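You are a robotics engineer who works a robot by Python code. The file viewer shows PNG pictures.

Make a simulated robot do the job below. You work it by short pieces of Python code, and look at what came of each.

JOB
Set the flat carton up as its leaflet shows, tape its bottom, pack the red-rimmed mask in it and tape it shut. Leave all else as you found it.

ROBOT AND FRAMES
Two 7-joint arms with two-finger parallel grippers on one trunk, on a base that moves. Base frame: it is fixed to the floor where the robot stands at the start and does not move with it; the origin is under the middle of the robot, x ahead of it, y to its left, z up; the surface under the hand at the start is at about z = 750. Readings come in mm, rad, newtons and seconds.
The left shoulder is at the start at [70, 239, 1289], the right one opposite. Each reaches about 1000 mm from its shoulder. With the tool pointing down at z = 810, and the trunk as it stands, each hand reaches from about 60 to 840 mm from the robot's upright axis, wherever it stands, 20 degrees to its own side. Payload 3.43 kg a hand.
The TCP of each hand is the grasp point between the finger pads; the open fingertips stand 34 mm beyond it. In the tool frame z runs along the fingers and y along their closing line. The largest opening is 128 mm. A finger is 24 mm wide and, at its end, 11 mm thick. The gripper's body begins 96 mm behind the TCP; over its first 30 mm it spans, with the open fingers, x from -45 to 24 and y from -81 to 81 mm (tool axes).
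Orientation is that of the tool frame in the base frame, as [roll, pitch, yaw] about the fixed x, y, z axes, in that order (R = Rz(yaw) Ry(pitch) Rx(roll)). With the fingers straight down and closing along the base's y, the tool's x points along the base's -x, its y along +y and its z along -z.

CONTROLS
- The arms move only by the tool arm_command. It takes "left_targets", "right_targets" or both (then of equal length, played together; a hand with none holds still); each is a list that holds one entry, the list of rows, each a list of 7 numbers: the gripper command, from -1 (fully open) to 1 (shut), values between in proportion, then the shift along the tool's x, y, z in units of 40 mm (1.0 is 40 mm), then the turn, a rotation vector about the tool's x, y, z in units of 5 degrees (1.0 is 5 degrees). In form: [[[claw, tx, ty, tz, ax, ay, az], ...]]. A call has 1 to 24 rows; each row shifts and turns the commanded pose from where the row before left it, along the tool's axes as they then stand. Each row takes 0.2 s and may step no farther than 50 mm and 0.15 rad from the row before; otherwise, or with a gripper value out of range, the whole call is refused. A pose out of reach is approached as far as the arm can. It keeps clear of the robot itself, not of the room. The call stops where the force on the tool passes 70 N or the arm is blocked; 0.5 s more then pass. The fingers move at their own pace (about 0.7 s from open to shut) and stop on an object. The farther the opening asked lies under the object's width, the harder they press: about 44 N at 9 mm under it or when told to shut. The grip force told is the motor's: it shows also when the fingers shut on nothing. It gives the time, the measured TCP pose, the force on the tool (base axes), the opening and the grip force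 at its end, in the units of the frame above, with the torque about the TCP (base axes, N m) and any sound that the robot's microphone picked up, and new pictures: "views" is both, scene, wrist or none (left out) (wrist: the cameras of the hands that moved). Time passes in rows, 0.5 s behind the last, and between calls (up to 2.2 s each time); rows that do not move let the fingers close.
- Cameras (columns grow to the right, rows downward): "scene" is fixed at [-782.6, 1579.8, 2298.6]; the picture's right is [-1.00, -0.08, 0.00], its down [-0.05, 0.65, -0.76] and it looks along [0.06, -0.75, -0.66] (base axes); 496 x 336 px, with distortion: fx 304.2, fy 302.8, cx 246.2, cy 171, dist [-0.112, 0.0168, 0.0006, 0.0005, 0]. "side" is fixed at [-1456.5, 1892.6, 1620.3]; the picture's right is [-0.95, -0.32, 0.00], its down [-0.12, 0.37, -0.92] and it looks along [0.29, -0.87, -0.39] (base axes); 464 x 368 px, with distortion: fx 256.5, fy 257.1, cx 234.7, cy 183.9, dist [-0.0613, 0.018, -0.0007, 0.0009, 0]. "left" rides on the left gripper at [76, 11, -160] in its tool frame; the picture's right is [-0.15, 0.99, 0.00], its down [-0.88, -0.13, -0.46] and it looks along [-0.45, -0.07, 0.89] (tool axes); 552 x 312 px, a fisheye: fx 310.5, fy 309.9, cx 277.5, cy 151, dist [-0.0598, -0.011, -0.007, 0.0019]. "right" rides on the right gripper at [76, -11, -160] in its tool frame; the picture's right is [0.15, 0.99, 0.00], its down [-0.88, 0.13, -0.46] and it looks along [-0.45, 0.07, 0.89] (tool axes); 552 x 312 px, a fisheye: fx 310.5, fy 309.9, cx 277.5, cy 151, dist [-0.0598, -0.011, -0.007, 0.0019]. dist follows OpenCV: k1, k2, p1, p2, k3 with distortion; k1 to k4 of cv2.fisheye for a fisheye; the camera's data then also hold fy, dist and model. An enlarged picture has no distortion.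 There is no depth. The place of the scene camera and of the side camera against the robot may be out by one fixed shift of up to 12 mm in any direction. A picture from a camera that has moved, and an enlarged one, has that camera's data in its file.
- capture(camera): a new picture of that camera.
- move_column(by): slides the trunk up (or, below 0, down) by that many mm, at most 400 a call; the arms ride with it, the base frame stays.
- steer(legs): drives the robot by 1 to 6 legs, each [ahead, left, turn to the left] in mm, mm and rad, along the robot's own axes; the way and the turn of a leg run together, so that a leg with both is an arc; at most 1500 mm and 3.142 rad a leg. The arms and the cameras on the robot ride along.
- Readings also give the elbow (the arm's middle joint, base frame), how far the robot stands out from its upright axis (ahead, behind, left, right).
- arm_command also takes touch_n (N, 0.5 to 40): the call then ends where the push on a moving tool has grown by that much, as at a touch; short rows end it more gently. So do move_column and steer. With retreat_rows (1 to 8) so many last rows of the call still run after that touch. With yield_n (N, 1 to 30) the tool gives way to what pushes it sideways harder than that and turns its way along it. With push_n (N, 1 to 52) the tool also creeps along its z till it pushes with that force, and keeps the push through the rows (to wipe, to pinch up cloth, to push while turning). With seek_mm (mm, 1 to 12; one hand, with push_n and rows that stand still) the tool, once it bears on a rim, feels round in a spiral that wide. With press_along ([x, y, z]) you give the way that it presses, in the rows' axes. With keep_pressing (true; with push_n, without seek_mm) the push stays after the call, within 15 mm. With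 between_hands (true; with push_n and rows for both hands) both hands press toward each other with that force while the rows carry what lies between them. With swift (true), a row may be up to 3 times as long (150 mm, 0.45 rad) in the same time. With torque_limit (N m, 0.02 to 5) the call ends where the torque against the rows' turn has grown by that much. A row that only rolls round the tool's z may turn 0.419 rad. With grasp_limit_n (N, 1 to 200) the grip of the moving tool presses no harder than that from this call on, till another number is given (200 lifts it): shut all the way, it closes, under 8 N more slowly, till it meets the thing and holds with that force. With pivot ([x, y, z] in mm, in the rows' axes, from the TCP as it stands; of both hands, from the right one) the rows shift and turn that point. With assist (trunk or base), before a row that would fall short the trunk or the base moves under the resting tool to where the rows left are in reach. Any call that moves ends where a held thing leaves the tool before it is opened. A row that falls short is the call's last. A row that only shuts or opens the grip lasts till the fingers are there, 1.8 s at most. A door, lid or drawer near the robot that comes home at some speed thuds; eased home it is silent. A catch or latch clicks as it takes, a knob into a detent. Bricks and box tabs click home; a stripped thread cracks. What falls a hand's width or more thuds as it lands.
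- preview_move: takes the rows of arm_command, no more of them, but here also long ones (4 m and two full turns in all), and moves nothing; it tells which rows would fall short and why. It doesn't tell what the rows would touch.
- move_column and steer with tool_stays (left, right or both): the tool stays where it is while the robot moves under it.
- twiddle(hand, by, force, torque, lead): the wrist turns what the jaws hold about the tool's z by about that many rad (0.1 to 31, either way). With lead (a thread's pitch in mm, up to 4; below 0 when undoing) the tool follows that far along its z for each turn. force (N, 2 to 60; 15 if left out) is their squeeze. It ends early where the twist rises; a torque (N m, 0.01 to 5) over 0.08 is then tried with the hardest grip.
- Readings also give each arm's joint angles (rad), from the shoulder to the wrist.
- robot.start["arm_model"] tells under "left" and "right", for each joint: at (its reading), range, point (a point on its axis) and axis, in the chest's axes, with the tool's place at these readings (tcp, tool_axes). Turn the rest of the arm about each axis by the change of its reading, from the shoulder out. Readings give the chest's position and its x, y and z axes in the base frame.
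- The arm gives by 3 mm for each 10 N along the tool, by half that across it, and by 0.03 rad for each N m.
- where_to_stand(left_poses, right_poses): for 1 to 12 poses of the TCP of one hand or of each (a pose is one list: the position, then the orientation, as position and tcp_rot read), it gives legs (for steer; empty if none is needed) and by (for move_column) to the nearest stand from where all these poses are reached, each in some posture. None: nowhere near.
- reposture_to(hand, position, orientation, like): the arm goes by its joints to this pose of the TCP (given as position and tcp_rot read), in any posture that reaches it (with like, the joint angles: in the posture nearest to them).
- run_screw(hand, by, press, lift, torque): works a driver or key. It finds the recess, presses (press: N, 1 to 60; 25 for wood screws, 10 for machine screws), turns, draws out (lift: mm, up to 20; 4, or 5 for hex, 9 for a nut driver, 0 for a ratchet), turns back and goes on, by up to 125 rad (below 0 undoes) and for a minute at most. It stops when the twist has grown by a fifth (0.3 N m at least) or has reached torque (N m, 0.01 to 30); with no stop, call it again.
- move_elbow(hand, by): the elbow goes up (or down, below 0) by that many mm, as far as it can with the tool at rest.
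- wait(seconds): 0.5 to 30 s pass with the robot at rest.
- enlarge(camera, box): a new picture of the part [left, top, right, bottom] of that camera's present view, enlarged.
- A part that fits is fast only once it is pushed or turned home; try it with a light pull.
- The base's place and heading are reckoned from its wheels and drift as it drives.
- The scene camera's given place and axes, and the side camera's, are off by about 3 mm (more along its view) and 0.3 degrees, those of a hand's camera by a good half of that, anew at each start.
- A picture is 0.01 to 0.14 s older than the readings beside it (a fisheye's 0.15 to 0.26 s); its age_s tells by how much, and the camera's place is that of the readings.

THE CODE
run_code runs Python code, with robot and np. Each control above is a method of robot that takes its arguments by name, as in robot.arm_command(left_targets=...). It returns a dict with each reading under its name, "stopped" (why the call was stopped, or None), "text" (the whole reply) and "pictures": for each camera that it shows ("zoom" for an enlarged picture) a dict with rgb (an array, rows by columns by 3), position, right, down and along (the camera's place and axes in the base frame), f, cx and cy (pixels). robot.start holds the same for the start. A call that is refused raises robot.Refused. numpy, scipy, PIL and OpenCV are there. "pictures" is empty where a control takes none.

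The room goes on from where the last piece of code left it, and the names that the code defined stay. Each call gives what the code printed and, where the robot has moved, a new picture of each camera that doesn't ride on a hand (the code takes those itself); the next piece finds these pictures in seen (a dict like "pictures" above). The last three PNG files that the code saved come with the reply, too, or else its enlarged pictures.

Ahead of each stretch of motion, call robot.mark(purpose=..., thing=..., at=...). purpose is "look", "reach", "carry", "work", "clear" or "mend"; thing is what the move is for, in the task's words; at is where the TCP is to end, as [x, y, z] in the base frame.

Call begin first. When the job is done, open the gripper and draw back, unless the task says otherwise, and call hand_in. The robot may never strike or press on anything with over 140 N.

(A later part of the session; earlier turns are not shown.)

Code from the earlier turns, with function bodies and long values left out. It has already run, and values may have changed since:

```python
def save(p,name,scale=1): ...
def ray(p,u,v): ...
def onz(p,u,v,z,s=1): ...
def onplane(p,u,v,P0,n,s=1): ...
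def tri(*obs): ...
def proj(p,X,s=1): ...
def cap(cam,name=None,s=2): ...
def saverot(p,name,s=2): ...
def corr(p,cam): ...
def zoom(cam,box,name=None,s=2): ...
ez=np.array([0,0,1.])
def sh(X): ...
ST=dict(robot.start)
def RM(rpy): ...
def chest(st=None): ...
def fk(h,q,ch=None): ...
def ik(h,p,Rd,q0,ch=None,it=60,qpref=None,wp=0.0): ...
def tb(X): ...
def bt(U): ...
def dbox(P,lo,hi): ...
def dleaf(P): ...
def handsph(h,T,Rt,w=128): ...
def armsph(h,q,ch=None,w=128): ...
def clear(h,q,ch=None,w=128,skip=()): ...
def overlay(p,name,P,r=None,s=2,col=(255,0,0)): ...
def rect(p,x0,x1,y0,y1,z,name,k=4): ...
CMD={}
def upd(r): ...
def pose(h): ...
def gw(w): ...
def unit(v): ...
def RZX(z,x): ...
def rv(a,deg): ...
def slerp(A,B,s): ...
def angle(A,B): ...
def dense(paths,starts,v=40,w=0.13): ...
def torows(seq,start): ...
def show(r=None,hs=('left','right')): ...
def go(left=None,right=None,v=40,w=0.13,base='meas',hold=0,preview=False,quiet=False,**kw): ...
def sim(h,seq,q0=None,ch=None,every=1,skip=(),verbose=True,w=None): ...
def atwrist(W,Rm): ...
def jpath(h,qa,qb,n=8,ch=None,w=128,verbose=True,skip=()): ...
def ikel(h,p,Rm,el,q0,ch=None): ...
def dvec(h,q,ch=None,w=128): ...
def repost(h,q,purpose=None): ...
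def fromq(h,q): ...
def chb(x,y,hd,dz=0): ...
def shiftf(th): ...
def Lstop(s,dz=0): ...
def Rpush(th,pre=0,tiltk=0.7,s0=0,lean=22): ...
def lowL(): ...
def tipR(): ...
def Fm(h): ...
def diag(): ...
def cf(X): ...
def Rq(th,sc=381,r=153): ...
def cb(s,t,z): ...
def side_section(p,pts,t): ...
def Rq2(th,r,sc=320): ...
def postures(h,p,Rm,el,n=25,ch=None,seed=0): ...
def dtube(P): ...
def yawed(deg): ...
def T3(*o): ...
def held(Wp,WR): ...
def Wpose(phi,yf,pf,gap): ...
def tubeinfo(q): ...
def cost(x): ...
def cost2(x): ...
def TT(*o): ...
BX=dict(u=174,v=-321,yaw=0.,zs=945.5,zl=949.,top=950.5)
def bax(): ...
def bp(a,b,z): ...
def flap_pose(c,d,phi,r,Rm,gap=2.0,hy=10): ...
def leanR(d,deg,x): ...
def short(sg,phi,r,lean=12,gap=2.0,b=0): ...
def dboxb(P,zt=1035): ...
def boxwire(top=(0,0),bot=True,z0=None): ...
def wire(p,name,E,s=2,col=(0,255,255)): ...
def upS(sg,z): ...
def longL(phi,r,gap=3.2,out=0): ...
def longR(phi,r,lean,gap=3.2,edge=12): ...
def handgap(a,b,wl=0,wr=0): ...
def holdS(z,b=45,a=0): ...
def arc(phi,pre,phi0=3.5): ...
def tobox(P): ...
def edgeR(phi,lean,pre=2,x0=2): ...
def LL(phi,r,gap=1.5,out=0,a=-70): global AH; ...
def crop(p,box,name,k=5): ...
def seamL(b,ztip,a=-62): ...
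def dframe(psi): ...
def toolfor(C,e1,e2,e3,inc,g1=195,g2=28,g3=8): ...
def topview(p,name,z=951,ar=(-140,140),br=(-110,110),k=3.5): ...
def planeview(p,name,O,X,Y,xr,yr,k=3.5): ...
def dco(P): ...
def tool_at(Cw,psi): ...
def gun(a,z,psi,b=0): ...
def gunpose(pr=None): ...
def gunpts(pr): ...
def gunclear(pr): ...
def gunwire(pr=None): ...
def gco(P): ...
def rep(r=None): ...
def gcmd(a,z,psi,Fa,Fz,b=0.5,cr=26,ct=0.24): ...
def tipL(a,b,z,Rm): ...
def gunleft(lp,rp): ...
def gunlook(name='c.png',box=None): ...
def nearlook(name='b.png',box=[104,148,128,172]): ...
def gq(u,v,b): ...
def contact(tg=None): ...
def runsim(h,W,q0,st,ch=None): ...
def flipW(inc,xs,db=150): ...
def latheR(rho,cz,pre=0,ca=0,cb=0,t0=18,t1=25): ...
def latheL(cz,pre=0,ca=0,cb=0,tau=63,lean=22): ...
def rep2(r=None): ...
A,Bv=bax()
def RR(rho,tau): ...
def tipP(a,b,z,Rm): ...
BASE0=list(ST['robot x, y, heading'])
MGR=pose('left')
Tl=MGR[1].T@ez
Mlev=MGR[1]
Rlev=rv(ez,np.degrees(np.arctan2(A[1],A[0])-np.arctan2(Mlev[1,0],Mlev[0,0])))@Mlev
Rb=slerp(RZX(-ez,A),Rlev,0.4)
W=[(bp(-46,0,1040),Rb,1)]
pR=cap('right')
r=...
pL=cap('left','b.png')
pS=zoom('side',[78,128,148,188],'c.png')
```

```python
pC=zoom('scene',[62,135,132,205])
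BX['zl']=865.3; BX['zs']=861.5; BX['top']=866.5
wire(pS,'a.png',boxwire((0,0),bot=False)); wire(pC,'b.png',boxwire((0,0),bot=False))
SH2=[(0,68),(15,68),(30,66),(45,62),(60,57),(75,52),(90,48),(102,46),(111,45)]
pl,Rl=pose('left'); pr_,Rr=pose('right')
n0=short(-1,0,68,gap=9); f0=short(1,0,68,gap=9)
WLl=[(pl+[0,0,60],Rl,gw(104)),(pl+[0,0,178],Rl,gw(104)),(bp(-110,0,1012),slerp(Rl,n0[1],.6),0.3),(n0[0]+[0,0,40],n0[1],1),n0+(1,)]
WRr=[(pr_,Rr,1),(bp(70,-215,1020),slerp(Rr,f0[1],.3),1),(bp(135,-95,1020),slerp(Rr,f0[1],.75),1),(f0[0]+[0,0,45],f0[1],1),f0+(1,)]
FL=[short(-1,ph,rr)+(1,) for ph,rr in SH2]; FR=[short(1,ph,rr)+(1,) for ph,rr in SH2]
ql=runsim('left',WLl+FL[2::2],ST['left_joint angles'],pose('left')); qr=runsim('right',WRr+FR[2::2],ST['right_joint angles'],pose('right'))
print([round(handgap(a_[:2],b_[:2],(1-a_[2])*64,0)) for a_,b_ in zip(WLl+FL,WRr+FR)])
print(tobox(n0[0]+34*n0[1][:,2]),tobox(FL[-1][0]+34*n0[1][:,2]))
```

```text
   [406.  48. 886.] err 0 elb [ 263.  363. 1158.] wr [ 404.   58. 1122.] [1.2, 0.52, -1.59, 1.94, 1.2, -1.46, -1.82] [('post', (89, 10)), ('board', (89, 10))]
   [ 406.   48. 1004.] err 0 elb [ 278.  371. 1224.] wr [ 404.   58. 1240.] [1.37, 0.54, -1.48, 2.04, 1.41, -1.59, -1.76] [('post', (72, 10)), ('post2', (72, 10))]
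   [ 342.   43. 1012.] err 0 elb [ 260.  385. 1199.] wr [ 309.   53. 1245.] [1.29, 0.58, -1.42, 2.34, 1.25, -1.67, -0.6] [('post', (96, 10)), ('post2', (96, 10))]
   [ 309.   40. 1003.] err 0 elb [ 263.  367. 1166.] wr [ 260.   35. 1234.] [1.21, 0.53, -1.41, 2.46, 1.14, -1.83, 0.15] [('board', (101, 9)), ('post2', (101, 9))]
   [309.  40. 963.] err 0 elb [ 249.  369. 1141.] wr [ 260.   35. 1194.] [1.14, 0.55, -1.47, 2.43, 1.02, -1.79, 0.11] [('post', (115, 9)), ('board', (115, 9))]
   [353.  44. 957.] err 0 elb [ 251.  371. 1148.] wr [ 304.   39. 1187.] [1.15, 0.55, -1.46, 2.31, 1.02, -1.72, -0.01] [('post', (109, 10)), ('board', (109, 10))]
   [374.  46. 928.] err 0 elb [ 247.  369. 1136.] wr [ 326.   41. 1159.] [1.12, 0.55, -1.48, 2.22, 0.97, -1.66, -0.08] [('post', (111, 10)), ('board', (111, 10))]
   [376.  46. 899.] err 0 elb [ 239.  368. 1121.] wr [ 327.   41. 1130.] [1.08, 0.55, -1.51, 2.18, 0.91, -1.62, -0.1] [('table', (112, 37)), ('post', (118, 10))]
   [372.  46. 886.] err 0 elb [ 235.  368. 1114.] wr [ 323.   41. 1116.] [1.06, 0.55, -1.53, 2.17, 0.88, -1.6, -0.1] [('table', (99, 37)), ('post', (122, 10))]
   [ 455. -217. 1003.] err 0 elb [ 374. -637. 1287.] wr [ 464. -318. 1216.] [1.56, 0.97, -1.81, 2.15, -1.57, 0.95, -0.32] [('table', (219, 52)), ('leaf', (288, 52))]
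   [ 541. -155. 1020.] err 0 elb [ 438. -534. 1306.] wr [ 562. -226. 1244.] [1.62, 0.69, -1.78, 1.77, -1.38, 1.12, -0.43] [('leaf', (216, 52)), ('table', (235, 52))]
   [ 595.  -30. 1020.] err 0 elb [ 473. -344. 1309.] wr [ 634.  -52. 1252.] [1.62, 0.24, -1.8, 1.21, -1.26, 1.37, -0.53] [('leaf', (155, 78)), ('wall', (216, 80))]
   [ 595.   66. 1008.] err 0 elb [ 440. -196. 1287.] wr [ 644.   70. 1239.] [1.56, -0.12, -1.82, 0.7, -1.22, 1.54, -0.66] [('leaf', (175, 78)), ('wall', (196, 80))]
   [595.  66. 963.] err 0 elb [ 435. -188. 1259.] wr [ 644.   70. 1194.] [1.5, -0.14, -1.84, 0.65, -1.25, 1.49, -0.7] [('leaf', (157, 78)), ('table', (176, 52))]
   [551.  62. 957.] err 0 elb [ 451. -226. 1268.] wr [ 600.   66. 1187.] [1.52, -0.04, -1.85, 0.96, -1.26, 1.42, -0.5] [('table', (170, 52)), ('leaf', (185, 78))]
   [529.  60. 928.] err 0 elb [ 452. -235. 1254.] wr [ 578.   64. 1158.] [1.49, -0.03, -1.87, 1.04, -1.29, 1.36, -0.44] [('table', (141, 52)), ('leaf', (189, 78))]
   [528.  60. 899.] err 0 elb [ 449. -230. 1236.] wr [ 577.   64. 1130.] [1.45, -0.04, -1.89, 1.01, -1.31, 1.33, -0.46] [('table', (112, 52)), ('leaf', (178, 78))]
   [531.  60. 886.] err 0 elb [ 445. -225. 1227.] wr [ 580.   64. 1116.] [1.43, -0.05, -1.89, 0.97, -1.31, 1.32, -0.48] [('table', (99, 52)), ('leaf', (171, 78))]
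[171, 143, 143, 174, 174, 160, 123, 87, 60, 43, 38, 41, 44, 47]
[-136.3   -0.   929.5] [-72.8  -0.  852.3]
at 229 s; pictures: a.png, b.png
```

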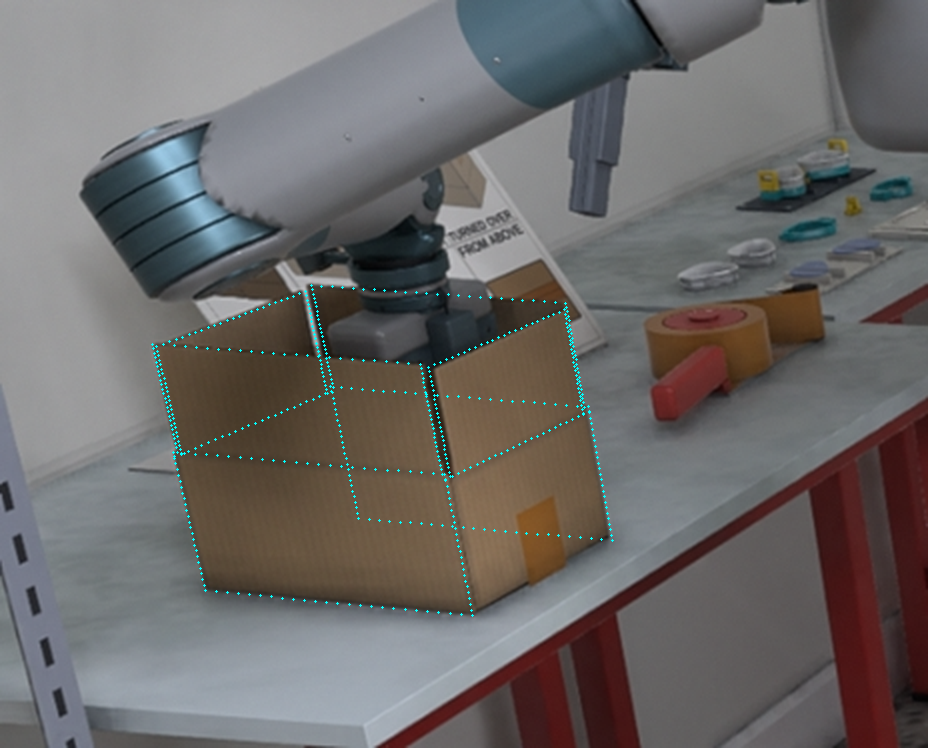

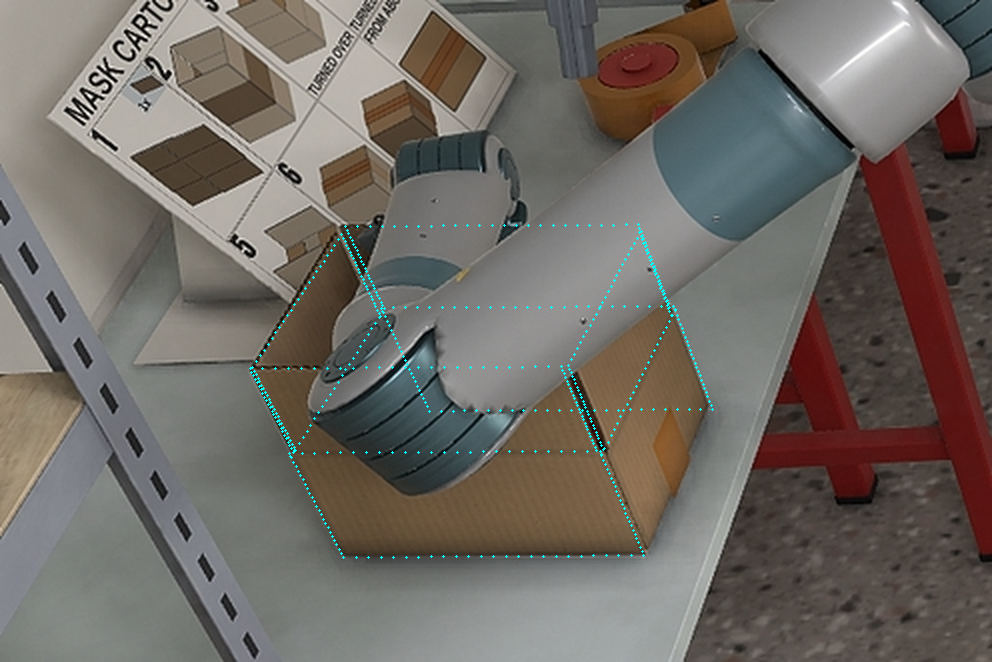

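```python
o=bp(0,1.5,0); U=tb(o); BX['u'],BX['v']=U[0],U[1]
robot.mark(purpose='clear',thing='red-rimmed mask',at=(pl+[0,0,178]).tolist())
r=go(left=[(None,None,gw(104))],base='cmd',grasp_limit_n=200,quiet=True); print(ST['left_gripper_width'],ST['left_contact_force'])
r=go(left=[(pl+[0,0,45],Rl,gw(104)),(pl+[0,0,178],Rl,gw(104))],right=[(pr_+[10,0,3],Rr,1),WRr[1]],v=[18,36],base='cmd',quiet=True); print(r['stopped'])
pLin=cap('left','a.png')
n0=short(-1,0,68,lean=9,gap=9); f0=short(1,0,68,gap=9)
robot.mark(purpose='reach',thing='short flaps of the carton',at=n0[0].tolist())
WLl=[(bp(-110,0,1010),slerp(Rl,n0[1],.6),0.4),(n0[0]+[0,0,38],n0[1],1),n0+(1,)]
WRr2=[WRr[2],(f0[0]+[0,0,42],f0[1],1),f0+(1,)]
r=go(left=WLl,right=WRr2,v=[34,28,16],w=0.145,base='cmd')
pL=cap('left'); pR=cap('right'); wire(pL,'b.png',boxwire((0,0),bot=False)); wire(pR,'c.png',boxwire((0,0),bot=False))
```

```text
104.0 [-0.5, 0.3, 0.0]
None
t 236.2 stopped: None {"left joints allow a turn about the tool's z of": [3.665, -2.967], "right joints allow a turn about the tool's z of": [3.84, -2.269], 'stops so far': '1, the hardest at 75 N'}
  left [311.   40.1 963.4] z [0.15, 0.01, -0.99] x [-0.09, 1.0, 0.0] F [-0.1, -0.2, 0.1] T [-0.01, 0.01, 0.0] w 0.1 31.3 elb [262.0, 371.3, 1161.0] q [1.21, 0.54, -1.52, 2.42, 1.1, -1.73, 0.13]
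  right [594.6  66.6 964.1] z [-0.21, -0.02, -0.98] x [-0.1, 1.0, -0.0] F [-0.1, -0.3, -0.7] T [0.02, 0.06, 0.02] w 0.0 34.6 elb [442.4, -199.4, 1263.4] q [1.51, -0.11, -1.81, 0.72, -1.27, 1.49, -0.66]
at 236 s; pictures: scene, side, a.png, b.png, c.png
```

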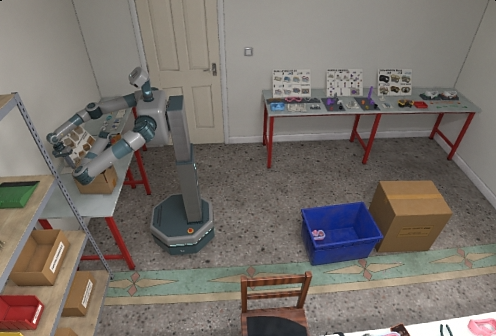

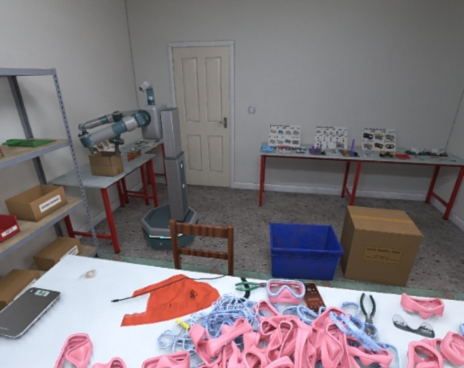

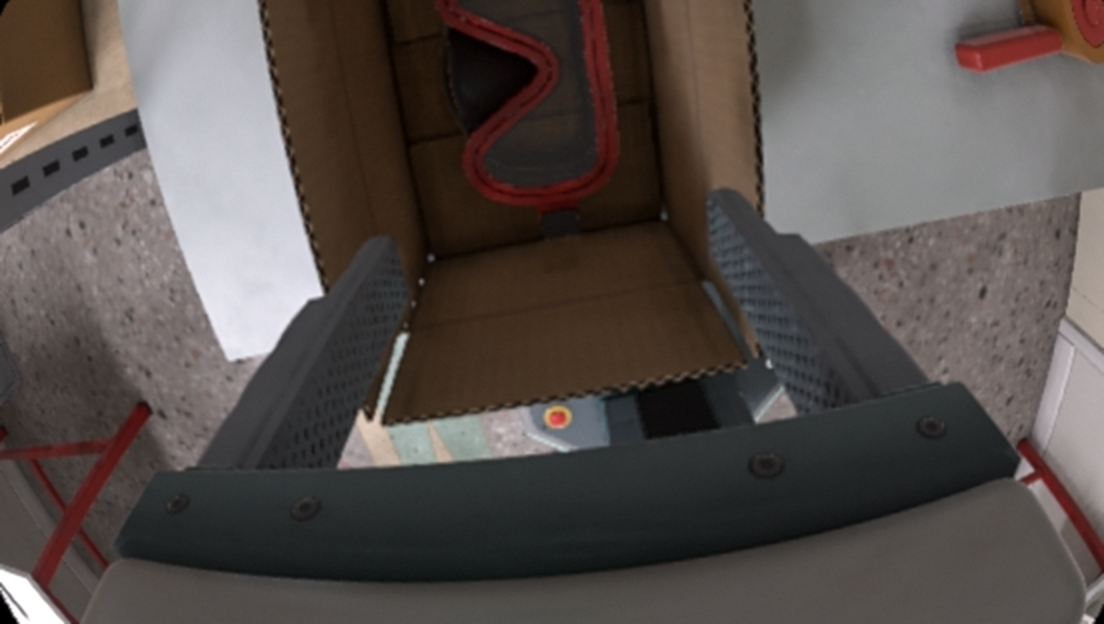

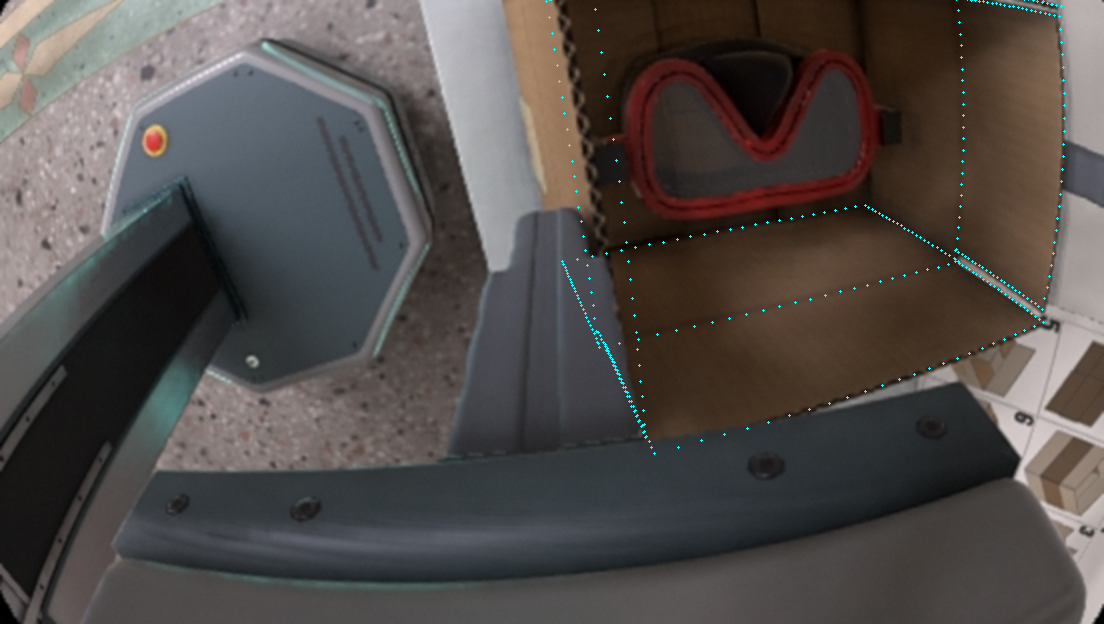

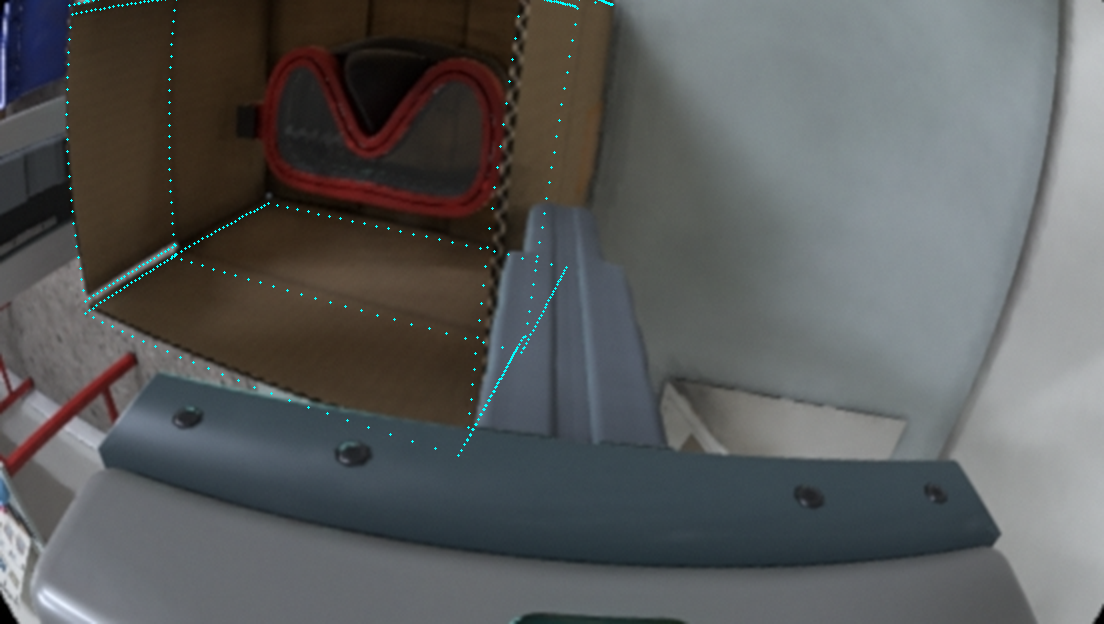

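```python
FL=[short(-1,ph,rr,lean=9 if ph<20 else 12)+(1,) for ph,rr in SH2]; FR=[short(1,ph,rr)+(1,) for ph,rr in SH2]
robot.mark(purpose='work',thing='short flaps of the carton',at=FL[-1][0].tolist())
r=go(left=FL[:6],right=FR[:6],v=[8,13],base='cmd',quiet=True); rep2(r)
if not r['stopped'] and max(np.linalg.norm(ST[h+'_contact_force']) for h in('left','right'))<10:
    r=go(left=FL[6:],right=FR[6:],v=8,base='cmd',quiet=True); rep2(r)
pL=cap('left'); pR=cap('right'); wire(pL,'b.png',boxwire((111,0),bot=False)); wire(pR,'c.png',boxwire((111,0),bot=False))
pS=zoom('side',[78,128,148,188]); wire(pS,'a.png',boxwire((None,0),bot=False))
```

```text
left tip [-68.   -1.3 879.2] F [2.1 0.5 4.5] T [ 0.  -0.1  0. ] q [ 1.1  0.6 -1.6  2.2  0.9 -1.6 -0. ]
right tip [ 66.4  -0.4 880.6] F [-1.4  0.8  3.6] T [0.  0.1 0. ] q [ 1.5 -0.  -1.9  1.1 -1.3  1.4 -0.4]
t 239.0 None None
left tip [-70.5  -2.5 855. ] F [ 5.9 -0.2  4.8] T [-0.  -0.2 -0. ] q [ 1.1  0.6 -1.6  2.2  0.9 -1.6 -0.1]
right tip [ 70.   -0.9 855.1] F [-5.2 -0.1  3.5] T [ 0.   0.2 -0. ] q [ 1.4 -0.  -1.9  1.  -1.3  1.3 -0.5]
t 240.2 None None
at 240 s; pictures: scene, side, b.png, c.png, a.png
```

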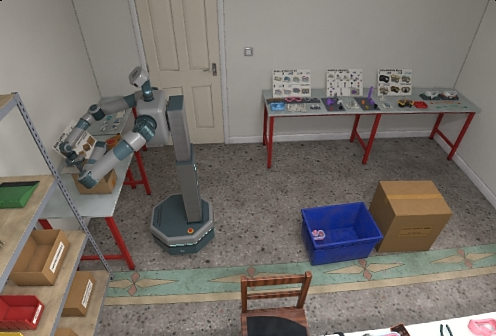

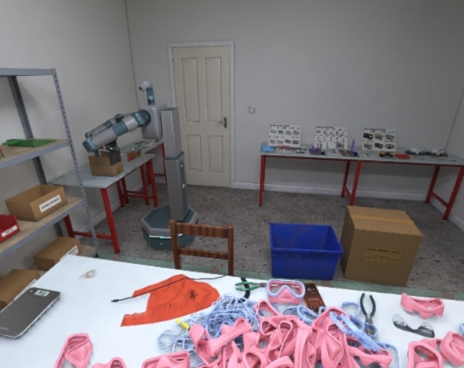

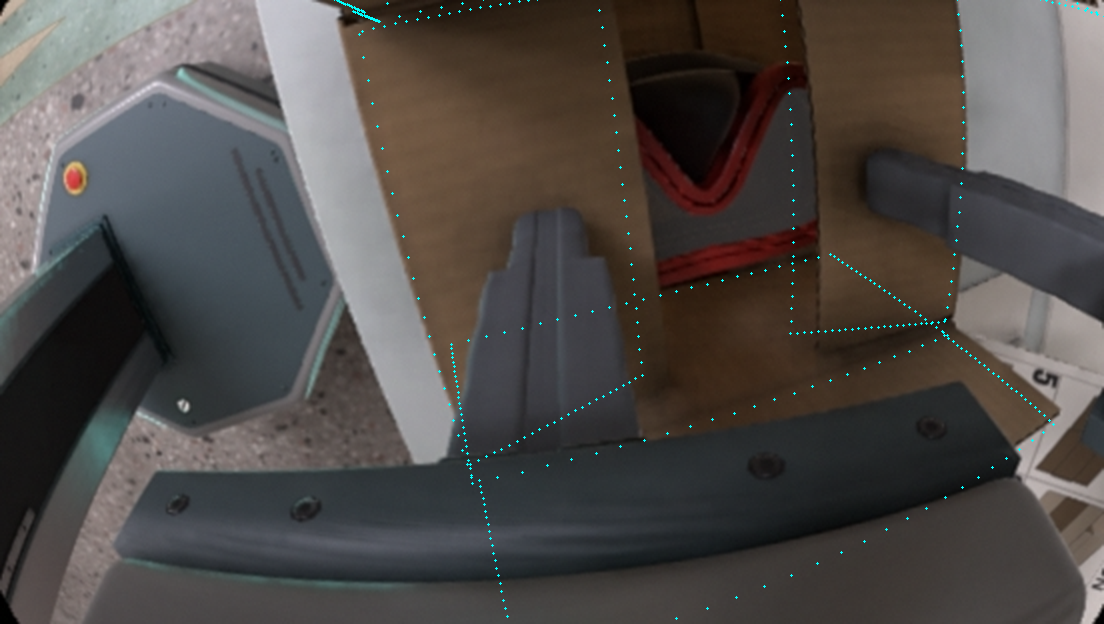

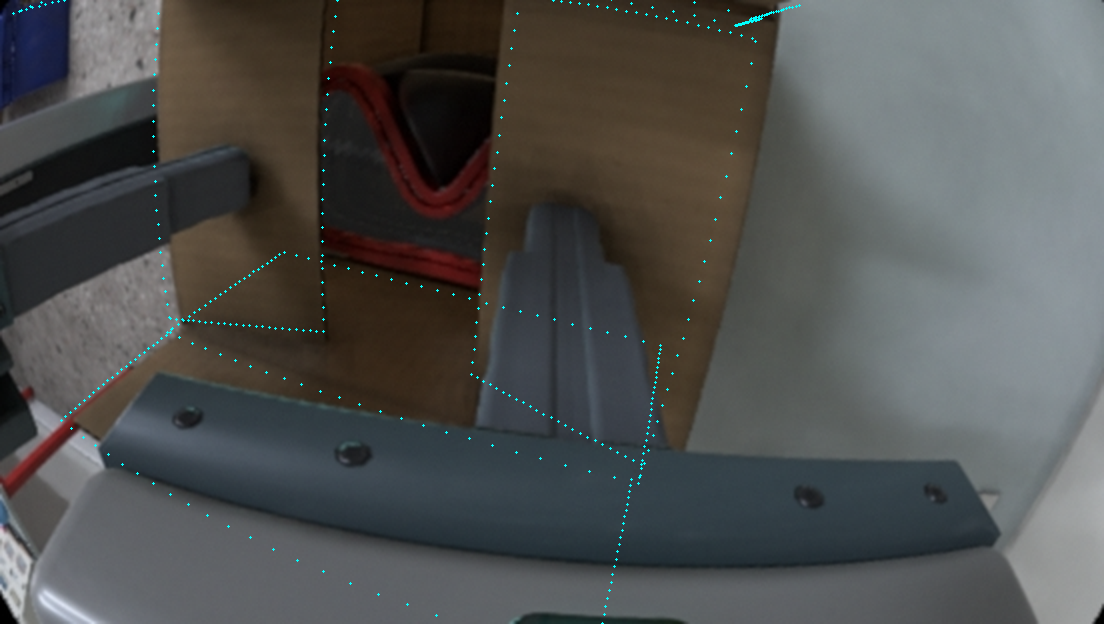

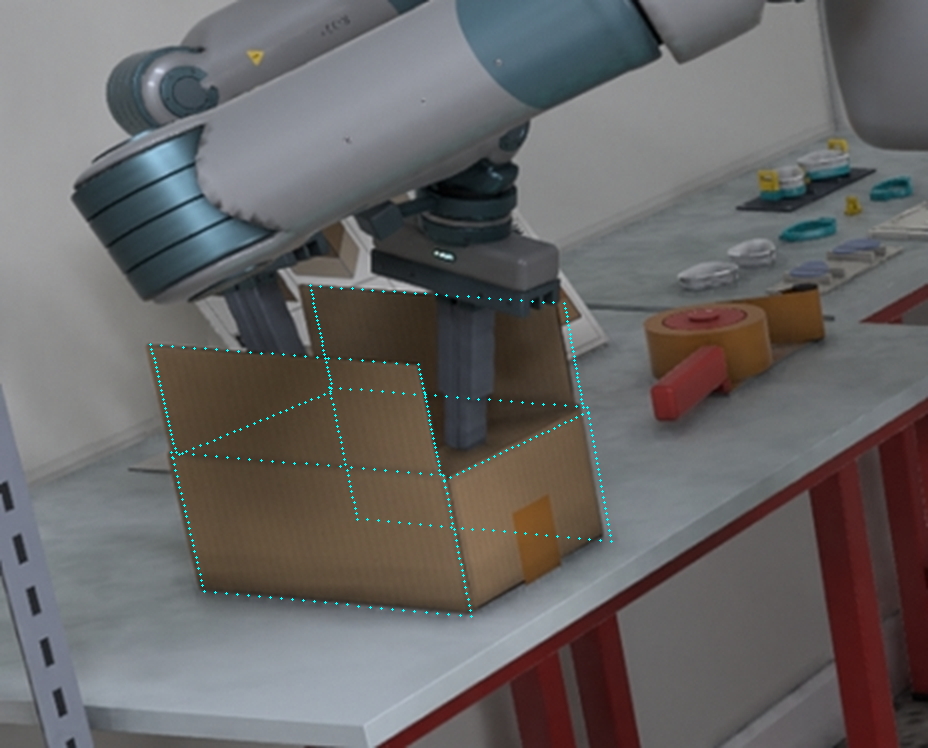

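```python
o=bp(1.5,0,0); U=tb(o); BX['u'],BX['v']=U[0],U[1]; A,Bv=bax()
AH=-30
def edgeR(phi,lean,pre=2,x0=2):
    A,Bv=bax(); Rm=leanR(Bv,lean,ez+Bv); p=np.radians(phi)
    E=bp(AH,-86+85.5*np.sin(p),BX['zl']+85.5*np.cos(p))
    return (E-Rm@np.array([x0,0,34-pre]),Rm)
Rh=RZX(-ez,Bv); Re=edgeR(0,28)[1]; Rl=CMD['left'][1]; Rr=CMD['right'][1]; GH=gw(116)
WLl=[tipP(-76,0,918,Rl)+(1,),tipP(-68,4,928,slerp(Rl,Rh,.3))+(0.5,),tipP(-30,8,928,slerp(Rl,Rh,.8))+(-0.4,),tipP(0,8,924,Rh)+(GH,),tipP(0,8,851,Rh)+(GH,)]
e0=edgeR(0,28,-10)
WRr=[tipP(78,-5,925,Rr)+(1,),tipP(85,-45,975,slerp(Rr,Re,.3))+(1,),tipP(50,-105,985,slerp(Rr,Re,.75))+(1,),tipP(0,-108,980,Re)+(1,),e0+(1,)]
D=dense({'left':WLl,'right':WRr},{'left':CMD['left'],'right':CMD['right']},25,0.12)
print([round(handgap(a_[:2],b_[:2],(1-a_[2])*64,0)) for a_,b_ in zip(D['left'],D['right'])])
ql=runsim('left',WLl,ST['left_joint angles'],pose('left')); qr=runsim('right',WRr,ST['right_joint angles'],pose('right'))
print([round(handgap(WLl[-1][:2],w_,116,0)) for w_ in (edgeR(0,28),edgeR(20,28),edgeR(33,31),edgeR(41,36),edgeR(46,41),longR(56,54,45,0,-12))])
```

```text
[50, 53, 56, 52, 50, 56, 51, 56, 73, 83, 76, 76, 83, 78, 65, 53]
   [371.  47. 951.] err 0 elb [ 257.  374. 1165.] wr [ 322.   42. 1182.] [1.2, 0.56, -1.52, 2.25, 1.03, -1.65, -0.03] [('post', (101, 10)), ('board', (101, 10))]
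   [380.  52. 962.] err 0 elb [ 260.  375. 1177.] wr [ 346.   49. 1195.] [1.23, 0.56, -1.49, 2.19, 1.13, -1.64, -0.08] [('post', (94, 10)), ('post2', (94, 10))]
   [421.  60. 962.] err 0 elb [ 271.  366. 1186.] wr [ 411.   59. 1198.] [1.26, 0.53, -1.47, 1.99, 1.27, -1.62, -0.25] [('post', (79, 10)), ('post2', (79, 10))]
   [453.  62. 958.] err 0 elb [ 281.  354. 1189.] wr [ 453.   62. 1194.] [1.27, 0.49, -1.46, 1.85, 1.31, -1.61, -0.35] [('post', (70, 10)), ('post2', (70, 10))]
   [453.  62. 885.] err 0 elb [ 272.  347. 1151.] wr [ 453.   62. 1121.] [1.18, 0.48, -1.52, 1.78, 1.2, -1.52, -0.39] [('post', (82, 10)), ('board', (82, 10))]
   [538.  57. 958.] err 0 elb [ 455. -239. 1271.] wr [ 587.   62. 1189.] [1.52, -0.01, -1.84, 1.04, -1.28, 1.4, -0.45] [('table', (172, 52)), ('leaf', (193, 78))]
   [ 547.   13. 1008.] err 0 elb [ 473. -331. 1304.] wr [ 585.  -18. 1239.] [1.59, 0.21, -1.79, 1.34, -1.3, 1.29, -0.38] [('leaf', (193, 78)), ('table', (222, 52))]
   [ 515.  -58. 1017.] err 0 elb [ 462. -464. 1301.] wr [ 535. -141. 1237.] [1.59, 0.52, -1.77, 1.76, -1.44, 1.04, -0.27] [('leaf', (229, 52)), ('table', (232, 52))]
   [ 464.  -69. 1010.] err 0 elb [ 448. -509. 1289.] wr [ 475. -179. 1218.] [1.56, 0.63, -1.79, 2.0, -1.63, 0.88, -0.09] [('table', (227, 36)), ('leaf', (269, 52))]
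   [433. -56. 989.] err 0 elb [ 452. -495. 1275.] wr [ 443. -167. 1197.] [1.52, 0.59, -1.82, 2.06, -1.76, 0.86, 0.04] [('table', (206, 36)), ('leaf', (286, 52))]
[53, 29, 20, 20, 23, 31]
at 240 s; pictures: none, as the robot has not moved
```

```python
WLl=[tipP(-76,0,920,Rl)+(1,),tipP(-68,4,932,slerp(Rl,Rh,.3))+(0.5,),tipP(-30,8,932,slerp(Rl,Rh,.8))+(-0.4,),tipP(0,8,928,Rh)+(GH,)]
WRr=[tipP(78,-5,925,Rr)+(1,),tipP(85,-45,975,slerp(Rr,Re,.3))+(1,),tipP(40,-100,985,slerp(Rr,Re,.8))+(1,),e0+(1,)]
robot.mark(purpose='reach',thing='short flaps, to hold them down, and the right long flap',at=tipP(0,8,851,Rh)[0].tolist())
r=go(left=WLl,right=WRr,v=[20,28,30,24],base='cmd',quiet=True); rep2(r)
pL=cap('left'); pR=cap('right'); wire(pL,'b.png',boxwire((54,0),bot=False)); wire(pR,'c.png',boxwire((54,0),bot=False))
pS=zoom('side',[78,128,148,188]); wire(pS,'a.png',boxwire((54,0),bot=False))
```

```text
left tip [ -0.2   5.5 927.7] F [-0.9  0.2  0.4] T [ 0. -0.  0.] q [ 1.3  0.5 -1.4  1.9  1.3 -1.6 -0.3]
right tip [-29.6 -94.3 960. ] F [-0.5  0.3  0.3] T [ 0. -0.  0.] q [ 1.5  0.6 -1.8  2.1 -1.8  0.9  0.1]
t 244.3 None None
at 244 s; pictures: scene, side, b.png, c.png, a.png
```

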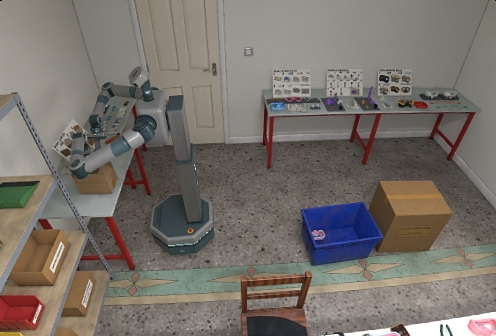

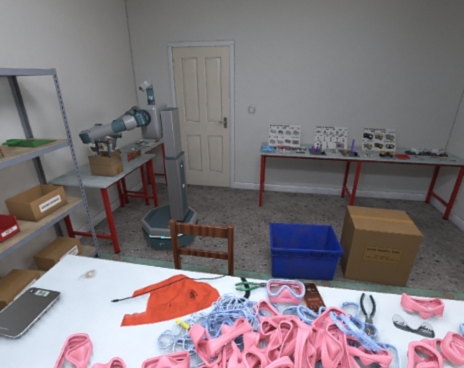

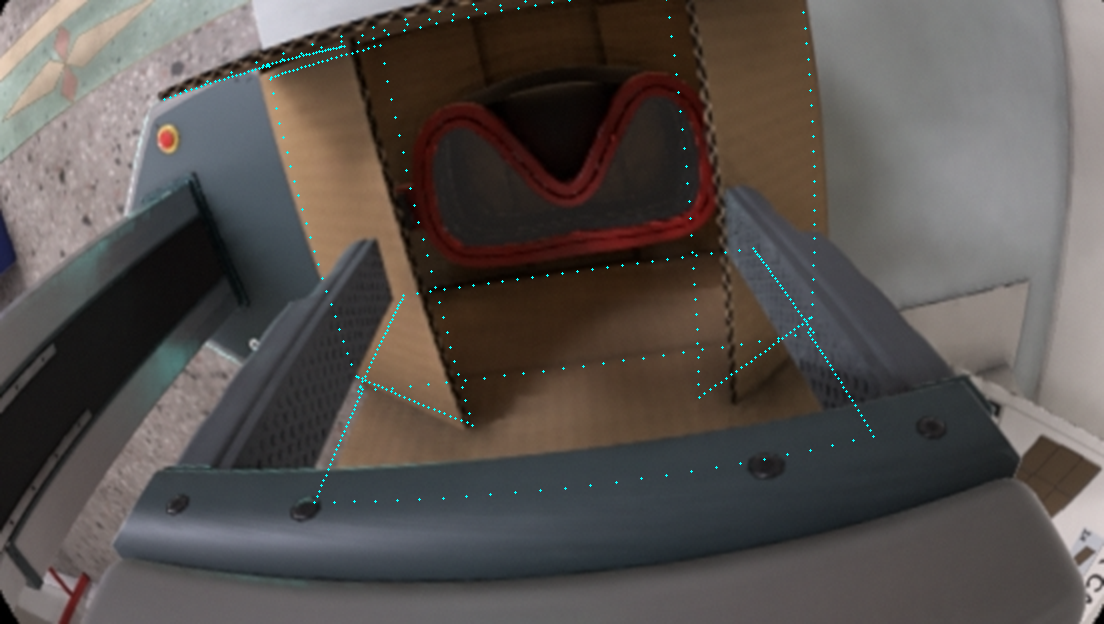

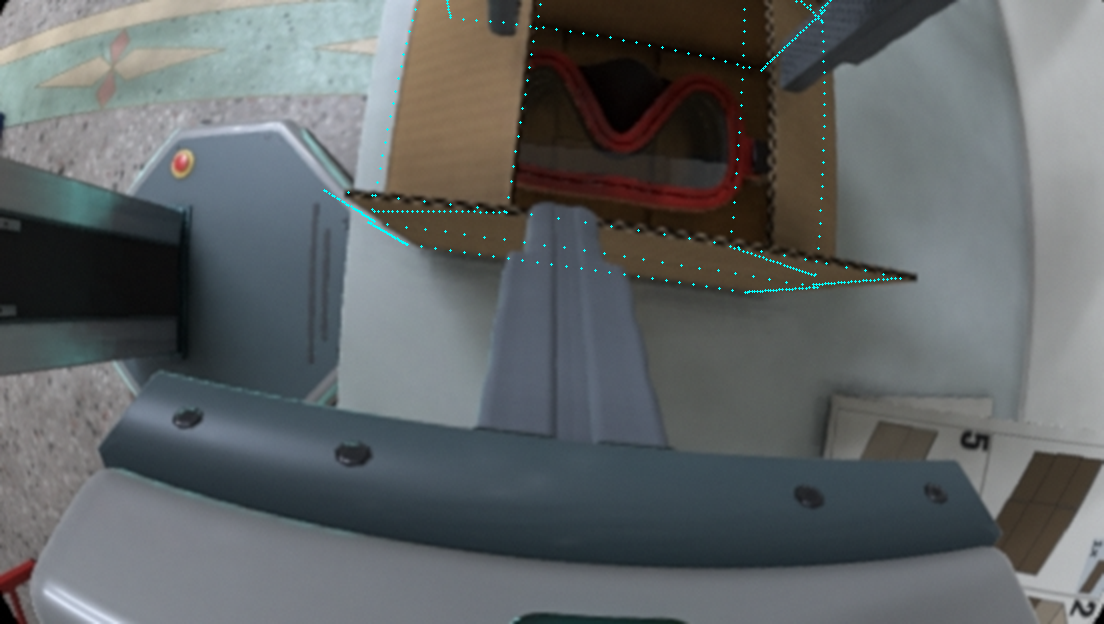

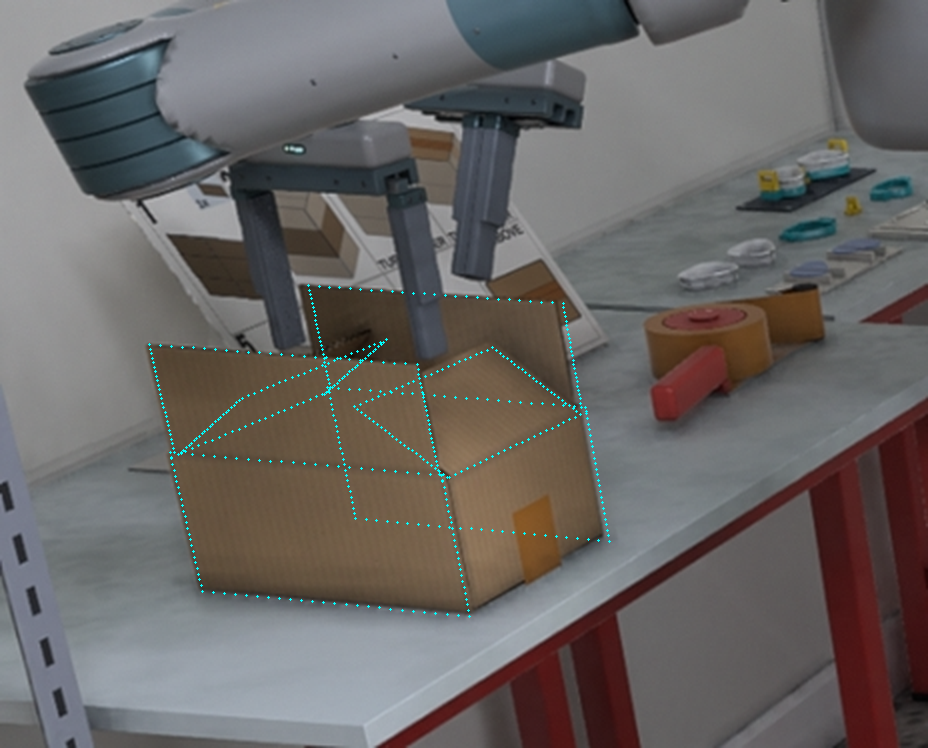

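```python
GH=gw(127)
robot.mark(purpose='work',thing='short flaps, held down',at=tipP(2,9,851,Rh)[0].tolist())
r=go(left=[tipP(2.5,9,922,Rh)+(GH,),tipP(2.5,9,851,Rh)+(GH,)],right=[None,edgeR(0,28,-3)],v=[4,13],base='cmd',quiet=True,hold=1); rep2(r)
pL=cap('left'); pR=cap('right'); wire(pL,'b.png',boxwire((100,0),bot=False)); wire(pR,'c.png',boxwire((100,0),bot=False))
pS=zoom('side',[78,128,148,188],'a.png')
```

```text
left tip [  3.5   7.4 853.8] F [-0.6  0.7  7.8] T [-0.  0. -0.] q [ 1.2  0.5 -1.5  1.8  1.2 -1.5 -0.4]
right tip [-30.8 -91.6 954.1] F [-0.7 -0.4  0.1] T [-0.  0.  0.] q [ 1.5  0.6 -1.8  2.1 -1.8  0.9  0.1]
t 246.3 None None
at 246 s; pictures: scene, side, b.png, c.png, a.png
```

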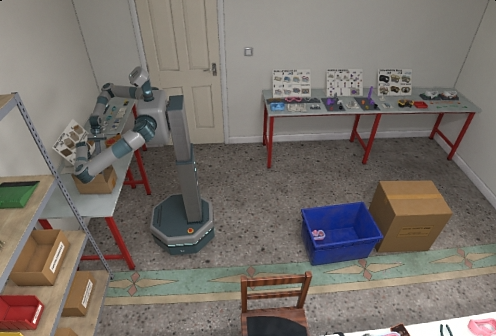

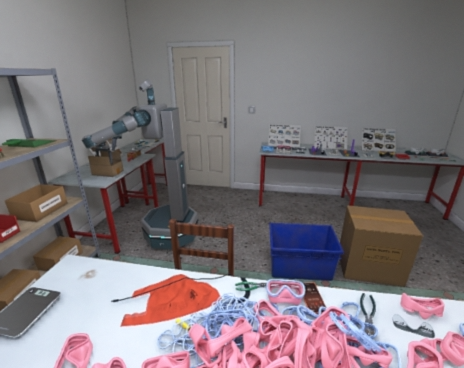

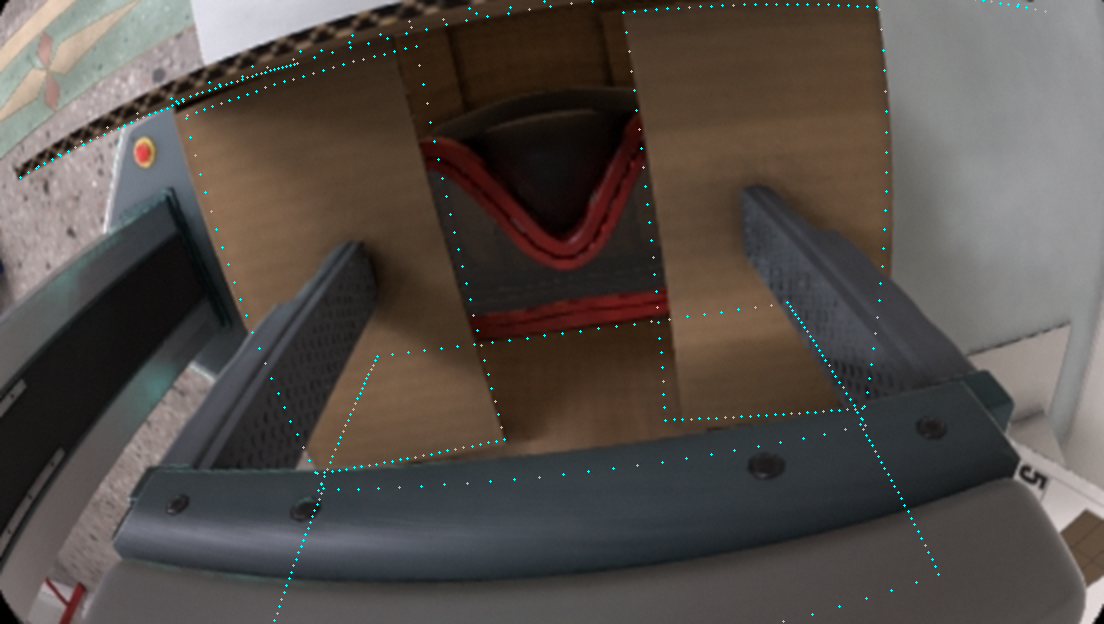

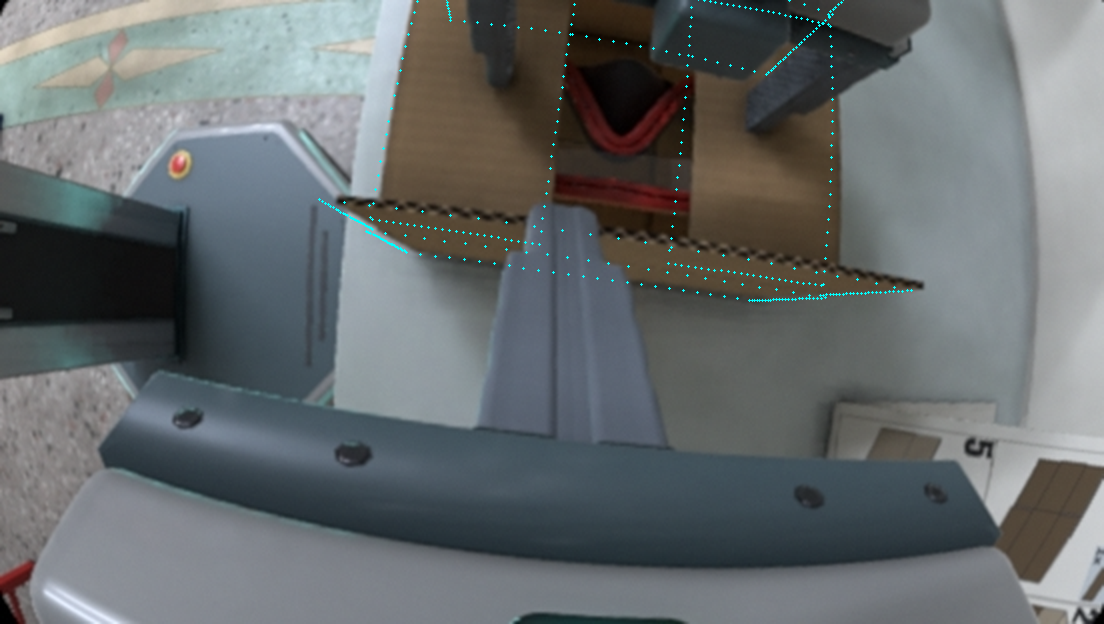

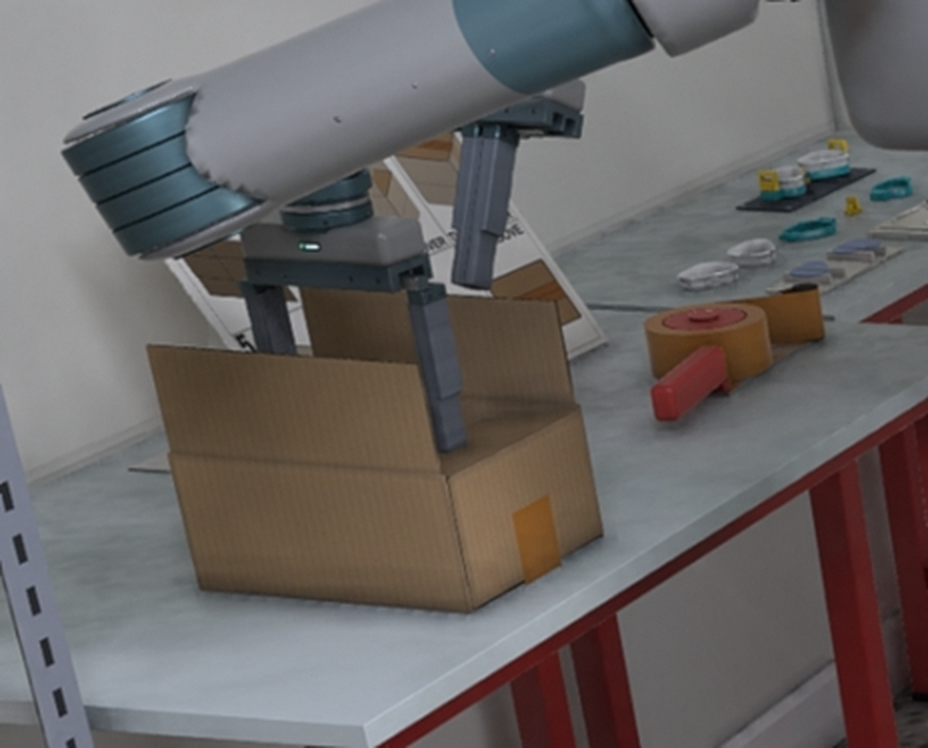

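```python
o=bp(0,1,0); U=tb(o); BX['u'],BX['v']=U[0],U[1]
CMD['right']=pose('right')
P1=[edgeR(0,28,1.5),edgeR(10,28,2),edgeR(20,28,2),edgeR(31,31,2),edgeR(41,36,1.6),edgeR(46,41,1.2),longR(50,70,44,0,-12),longR(53,62,45,0,-12),longR(56,54,45,0,-12)]
print([round(handgap(pose('left'),w_,127,0)) for w_ in P1])
robot.mark(purpose='work',thing='right long flap of the carton',at=P1[-1][0].tolist())
r=go(right=P1,v=10,w=0.07,base='cmd',touch_n=18,quiet=True); rep2(r)
pR=cap('right'); wire(pR,'c.png',boxwire((None,56),bot=False))
pS=zoom('side',[78,128,148,188]); wire(pS,'a.png',boxwire((None,56),bot=False))
```

```text
[53, 40, 29, 22, 20, 24, 23, 27, 32]
left tip [  2.5   7.  853.1] F [-0.8  1.6  8. ] T [ 0. -0. -0.] q [ 1.2  0.5 -1.5  1.8  1.2 -1.5 -0.4]
right tip [-27.9 -30.2 906. ] F [-0.5 -0.9  7. ] T [0.1 0.  0. ] q [ 1.3  0.6 -1.8  2.  -1.9  0.5  0. ]
t 250.9 None None
at 251 s; pictures: scene, side, c.png, a.png
```

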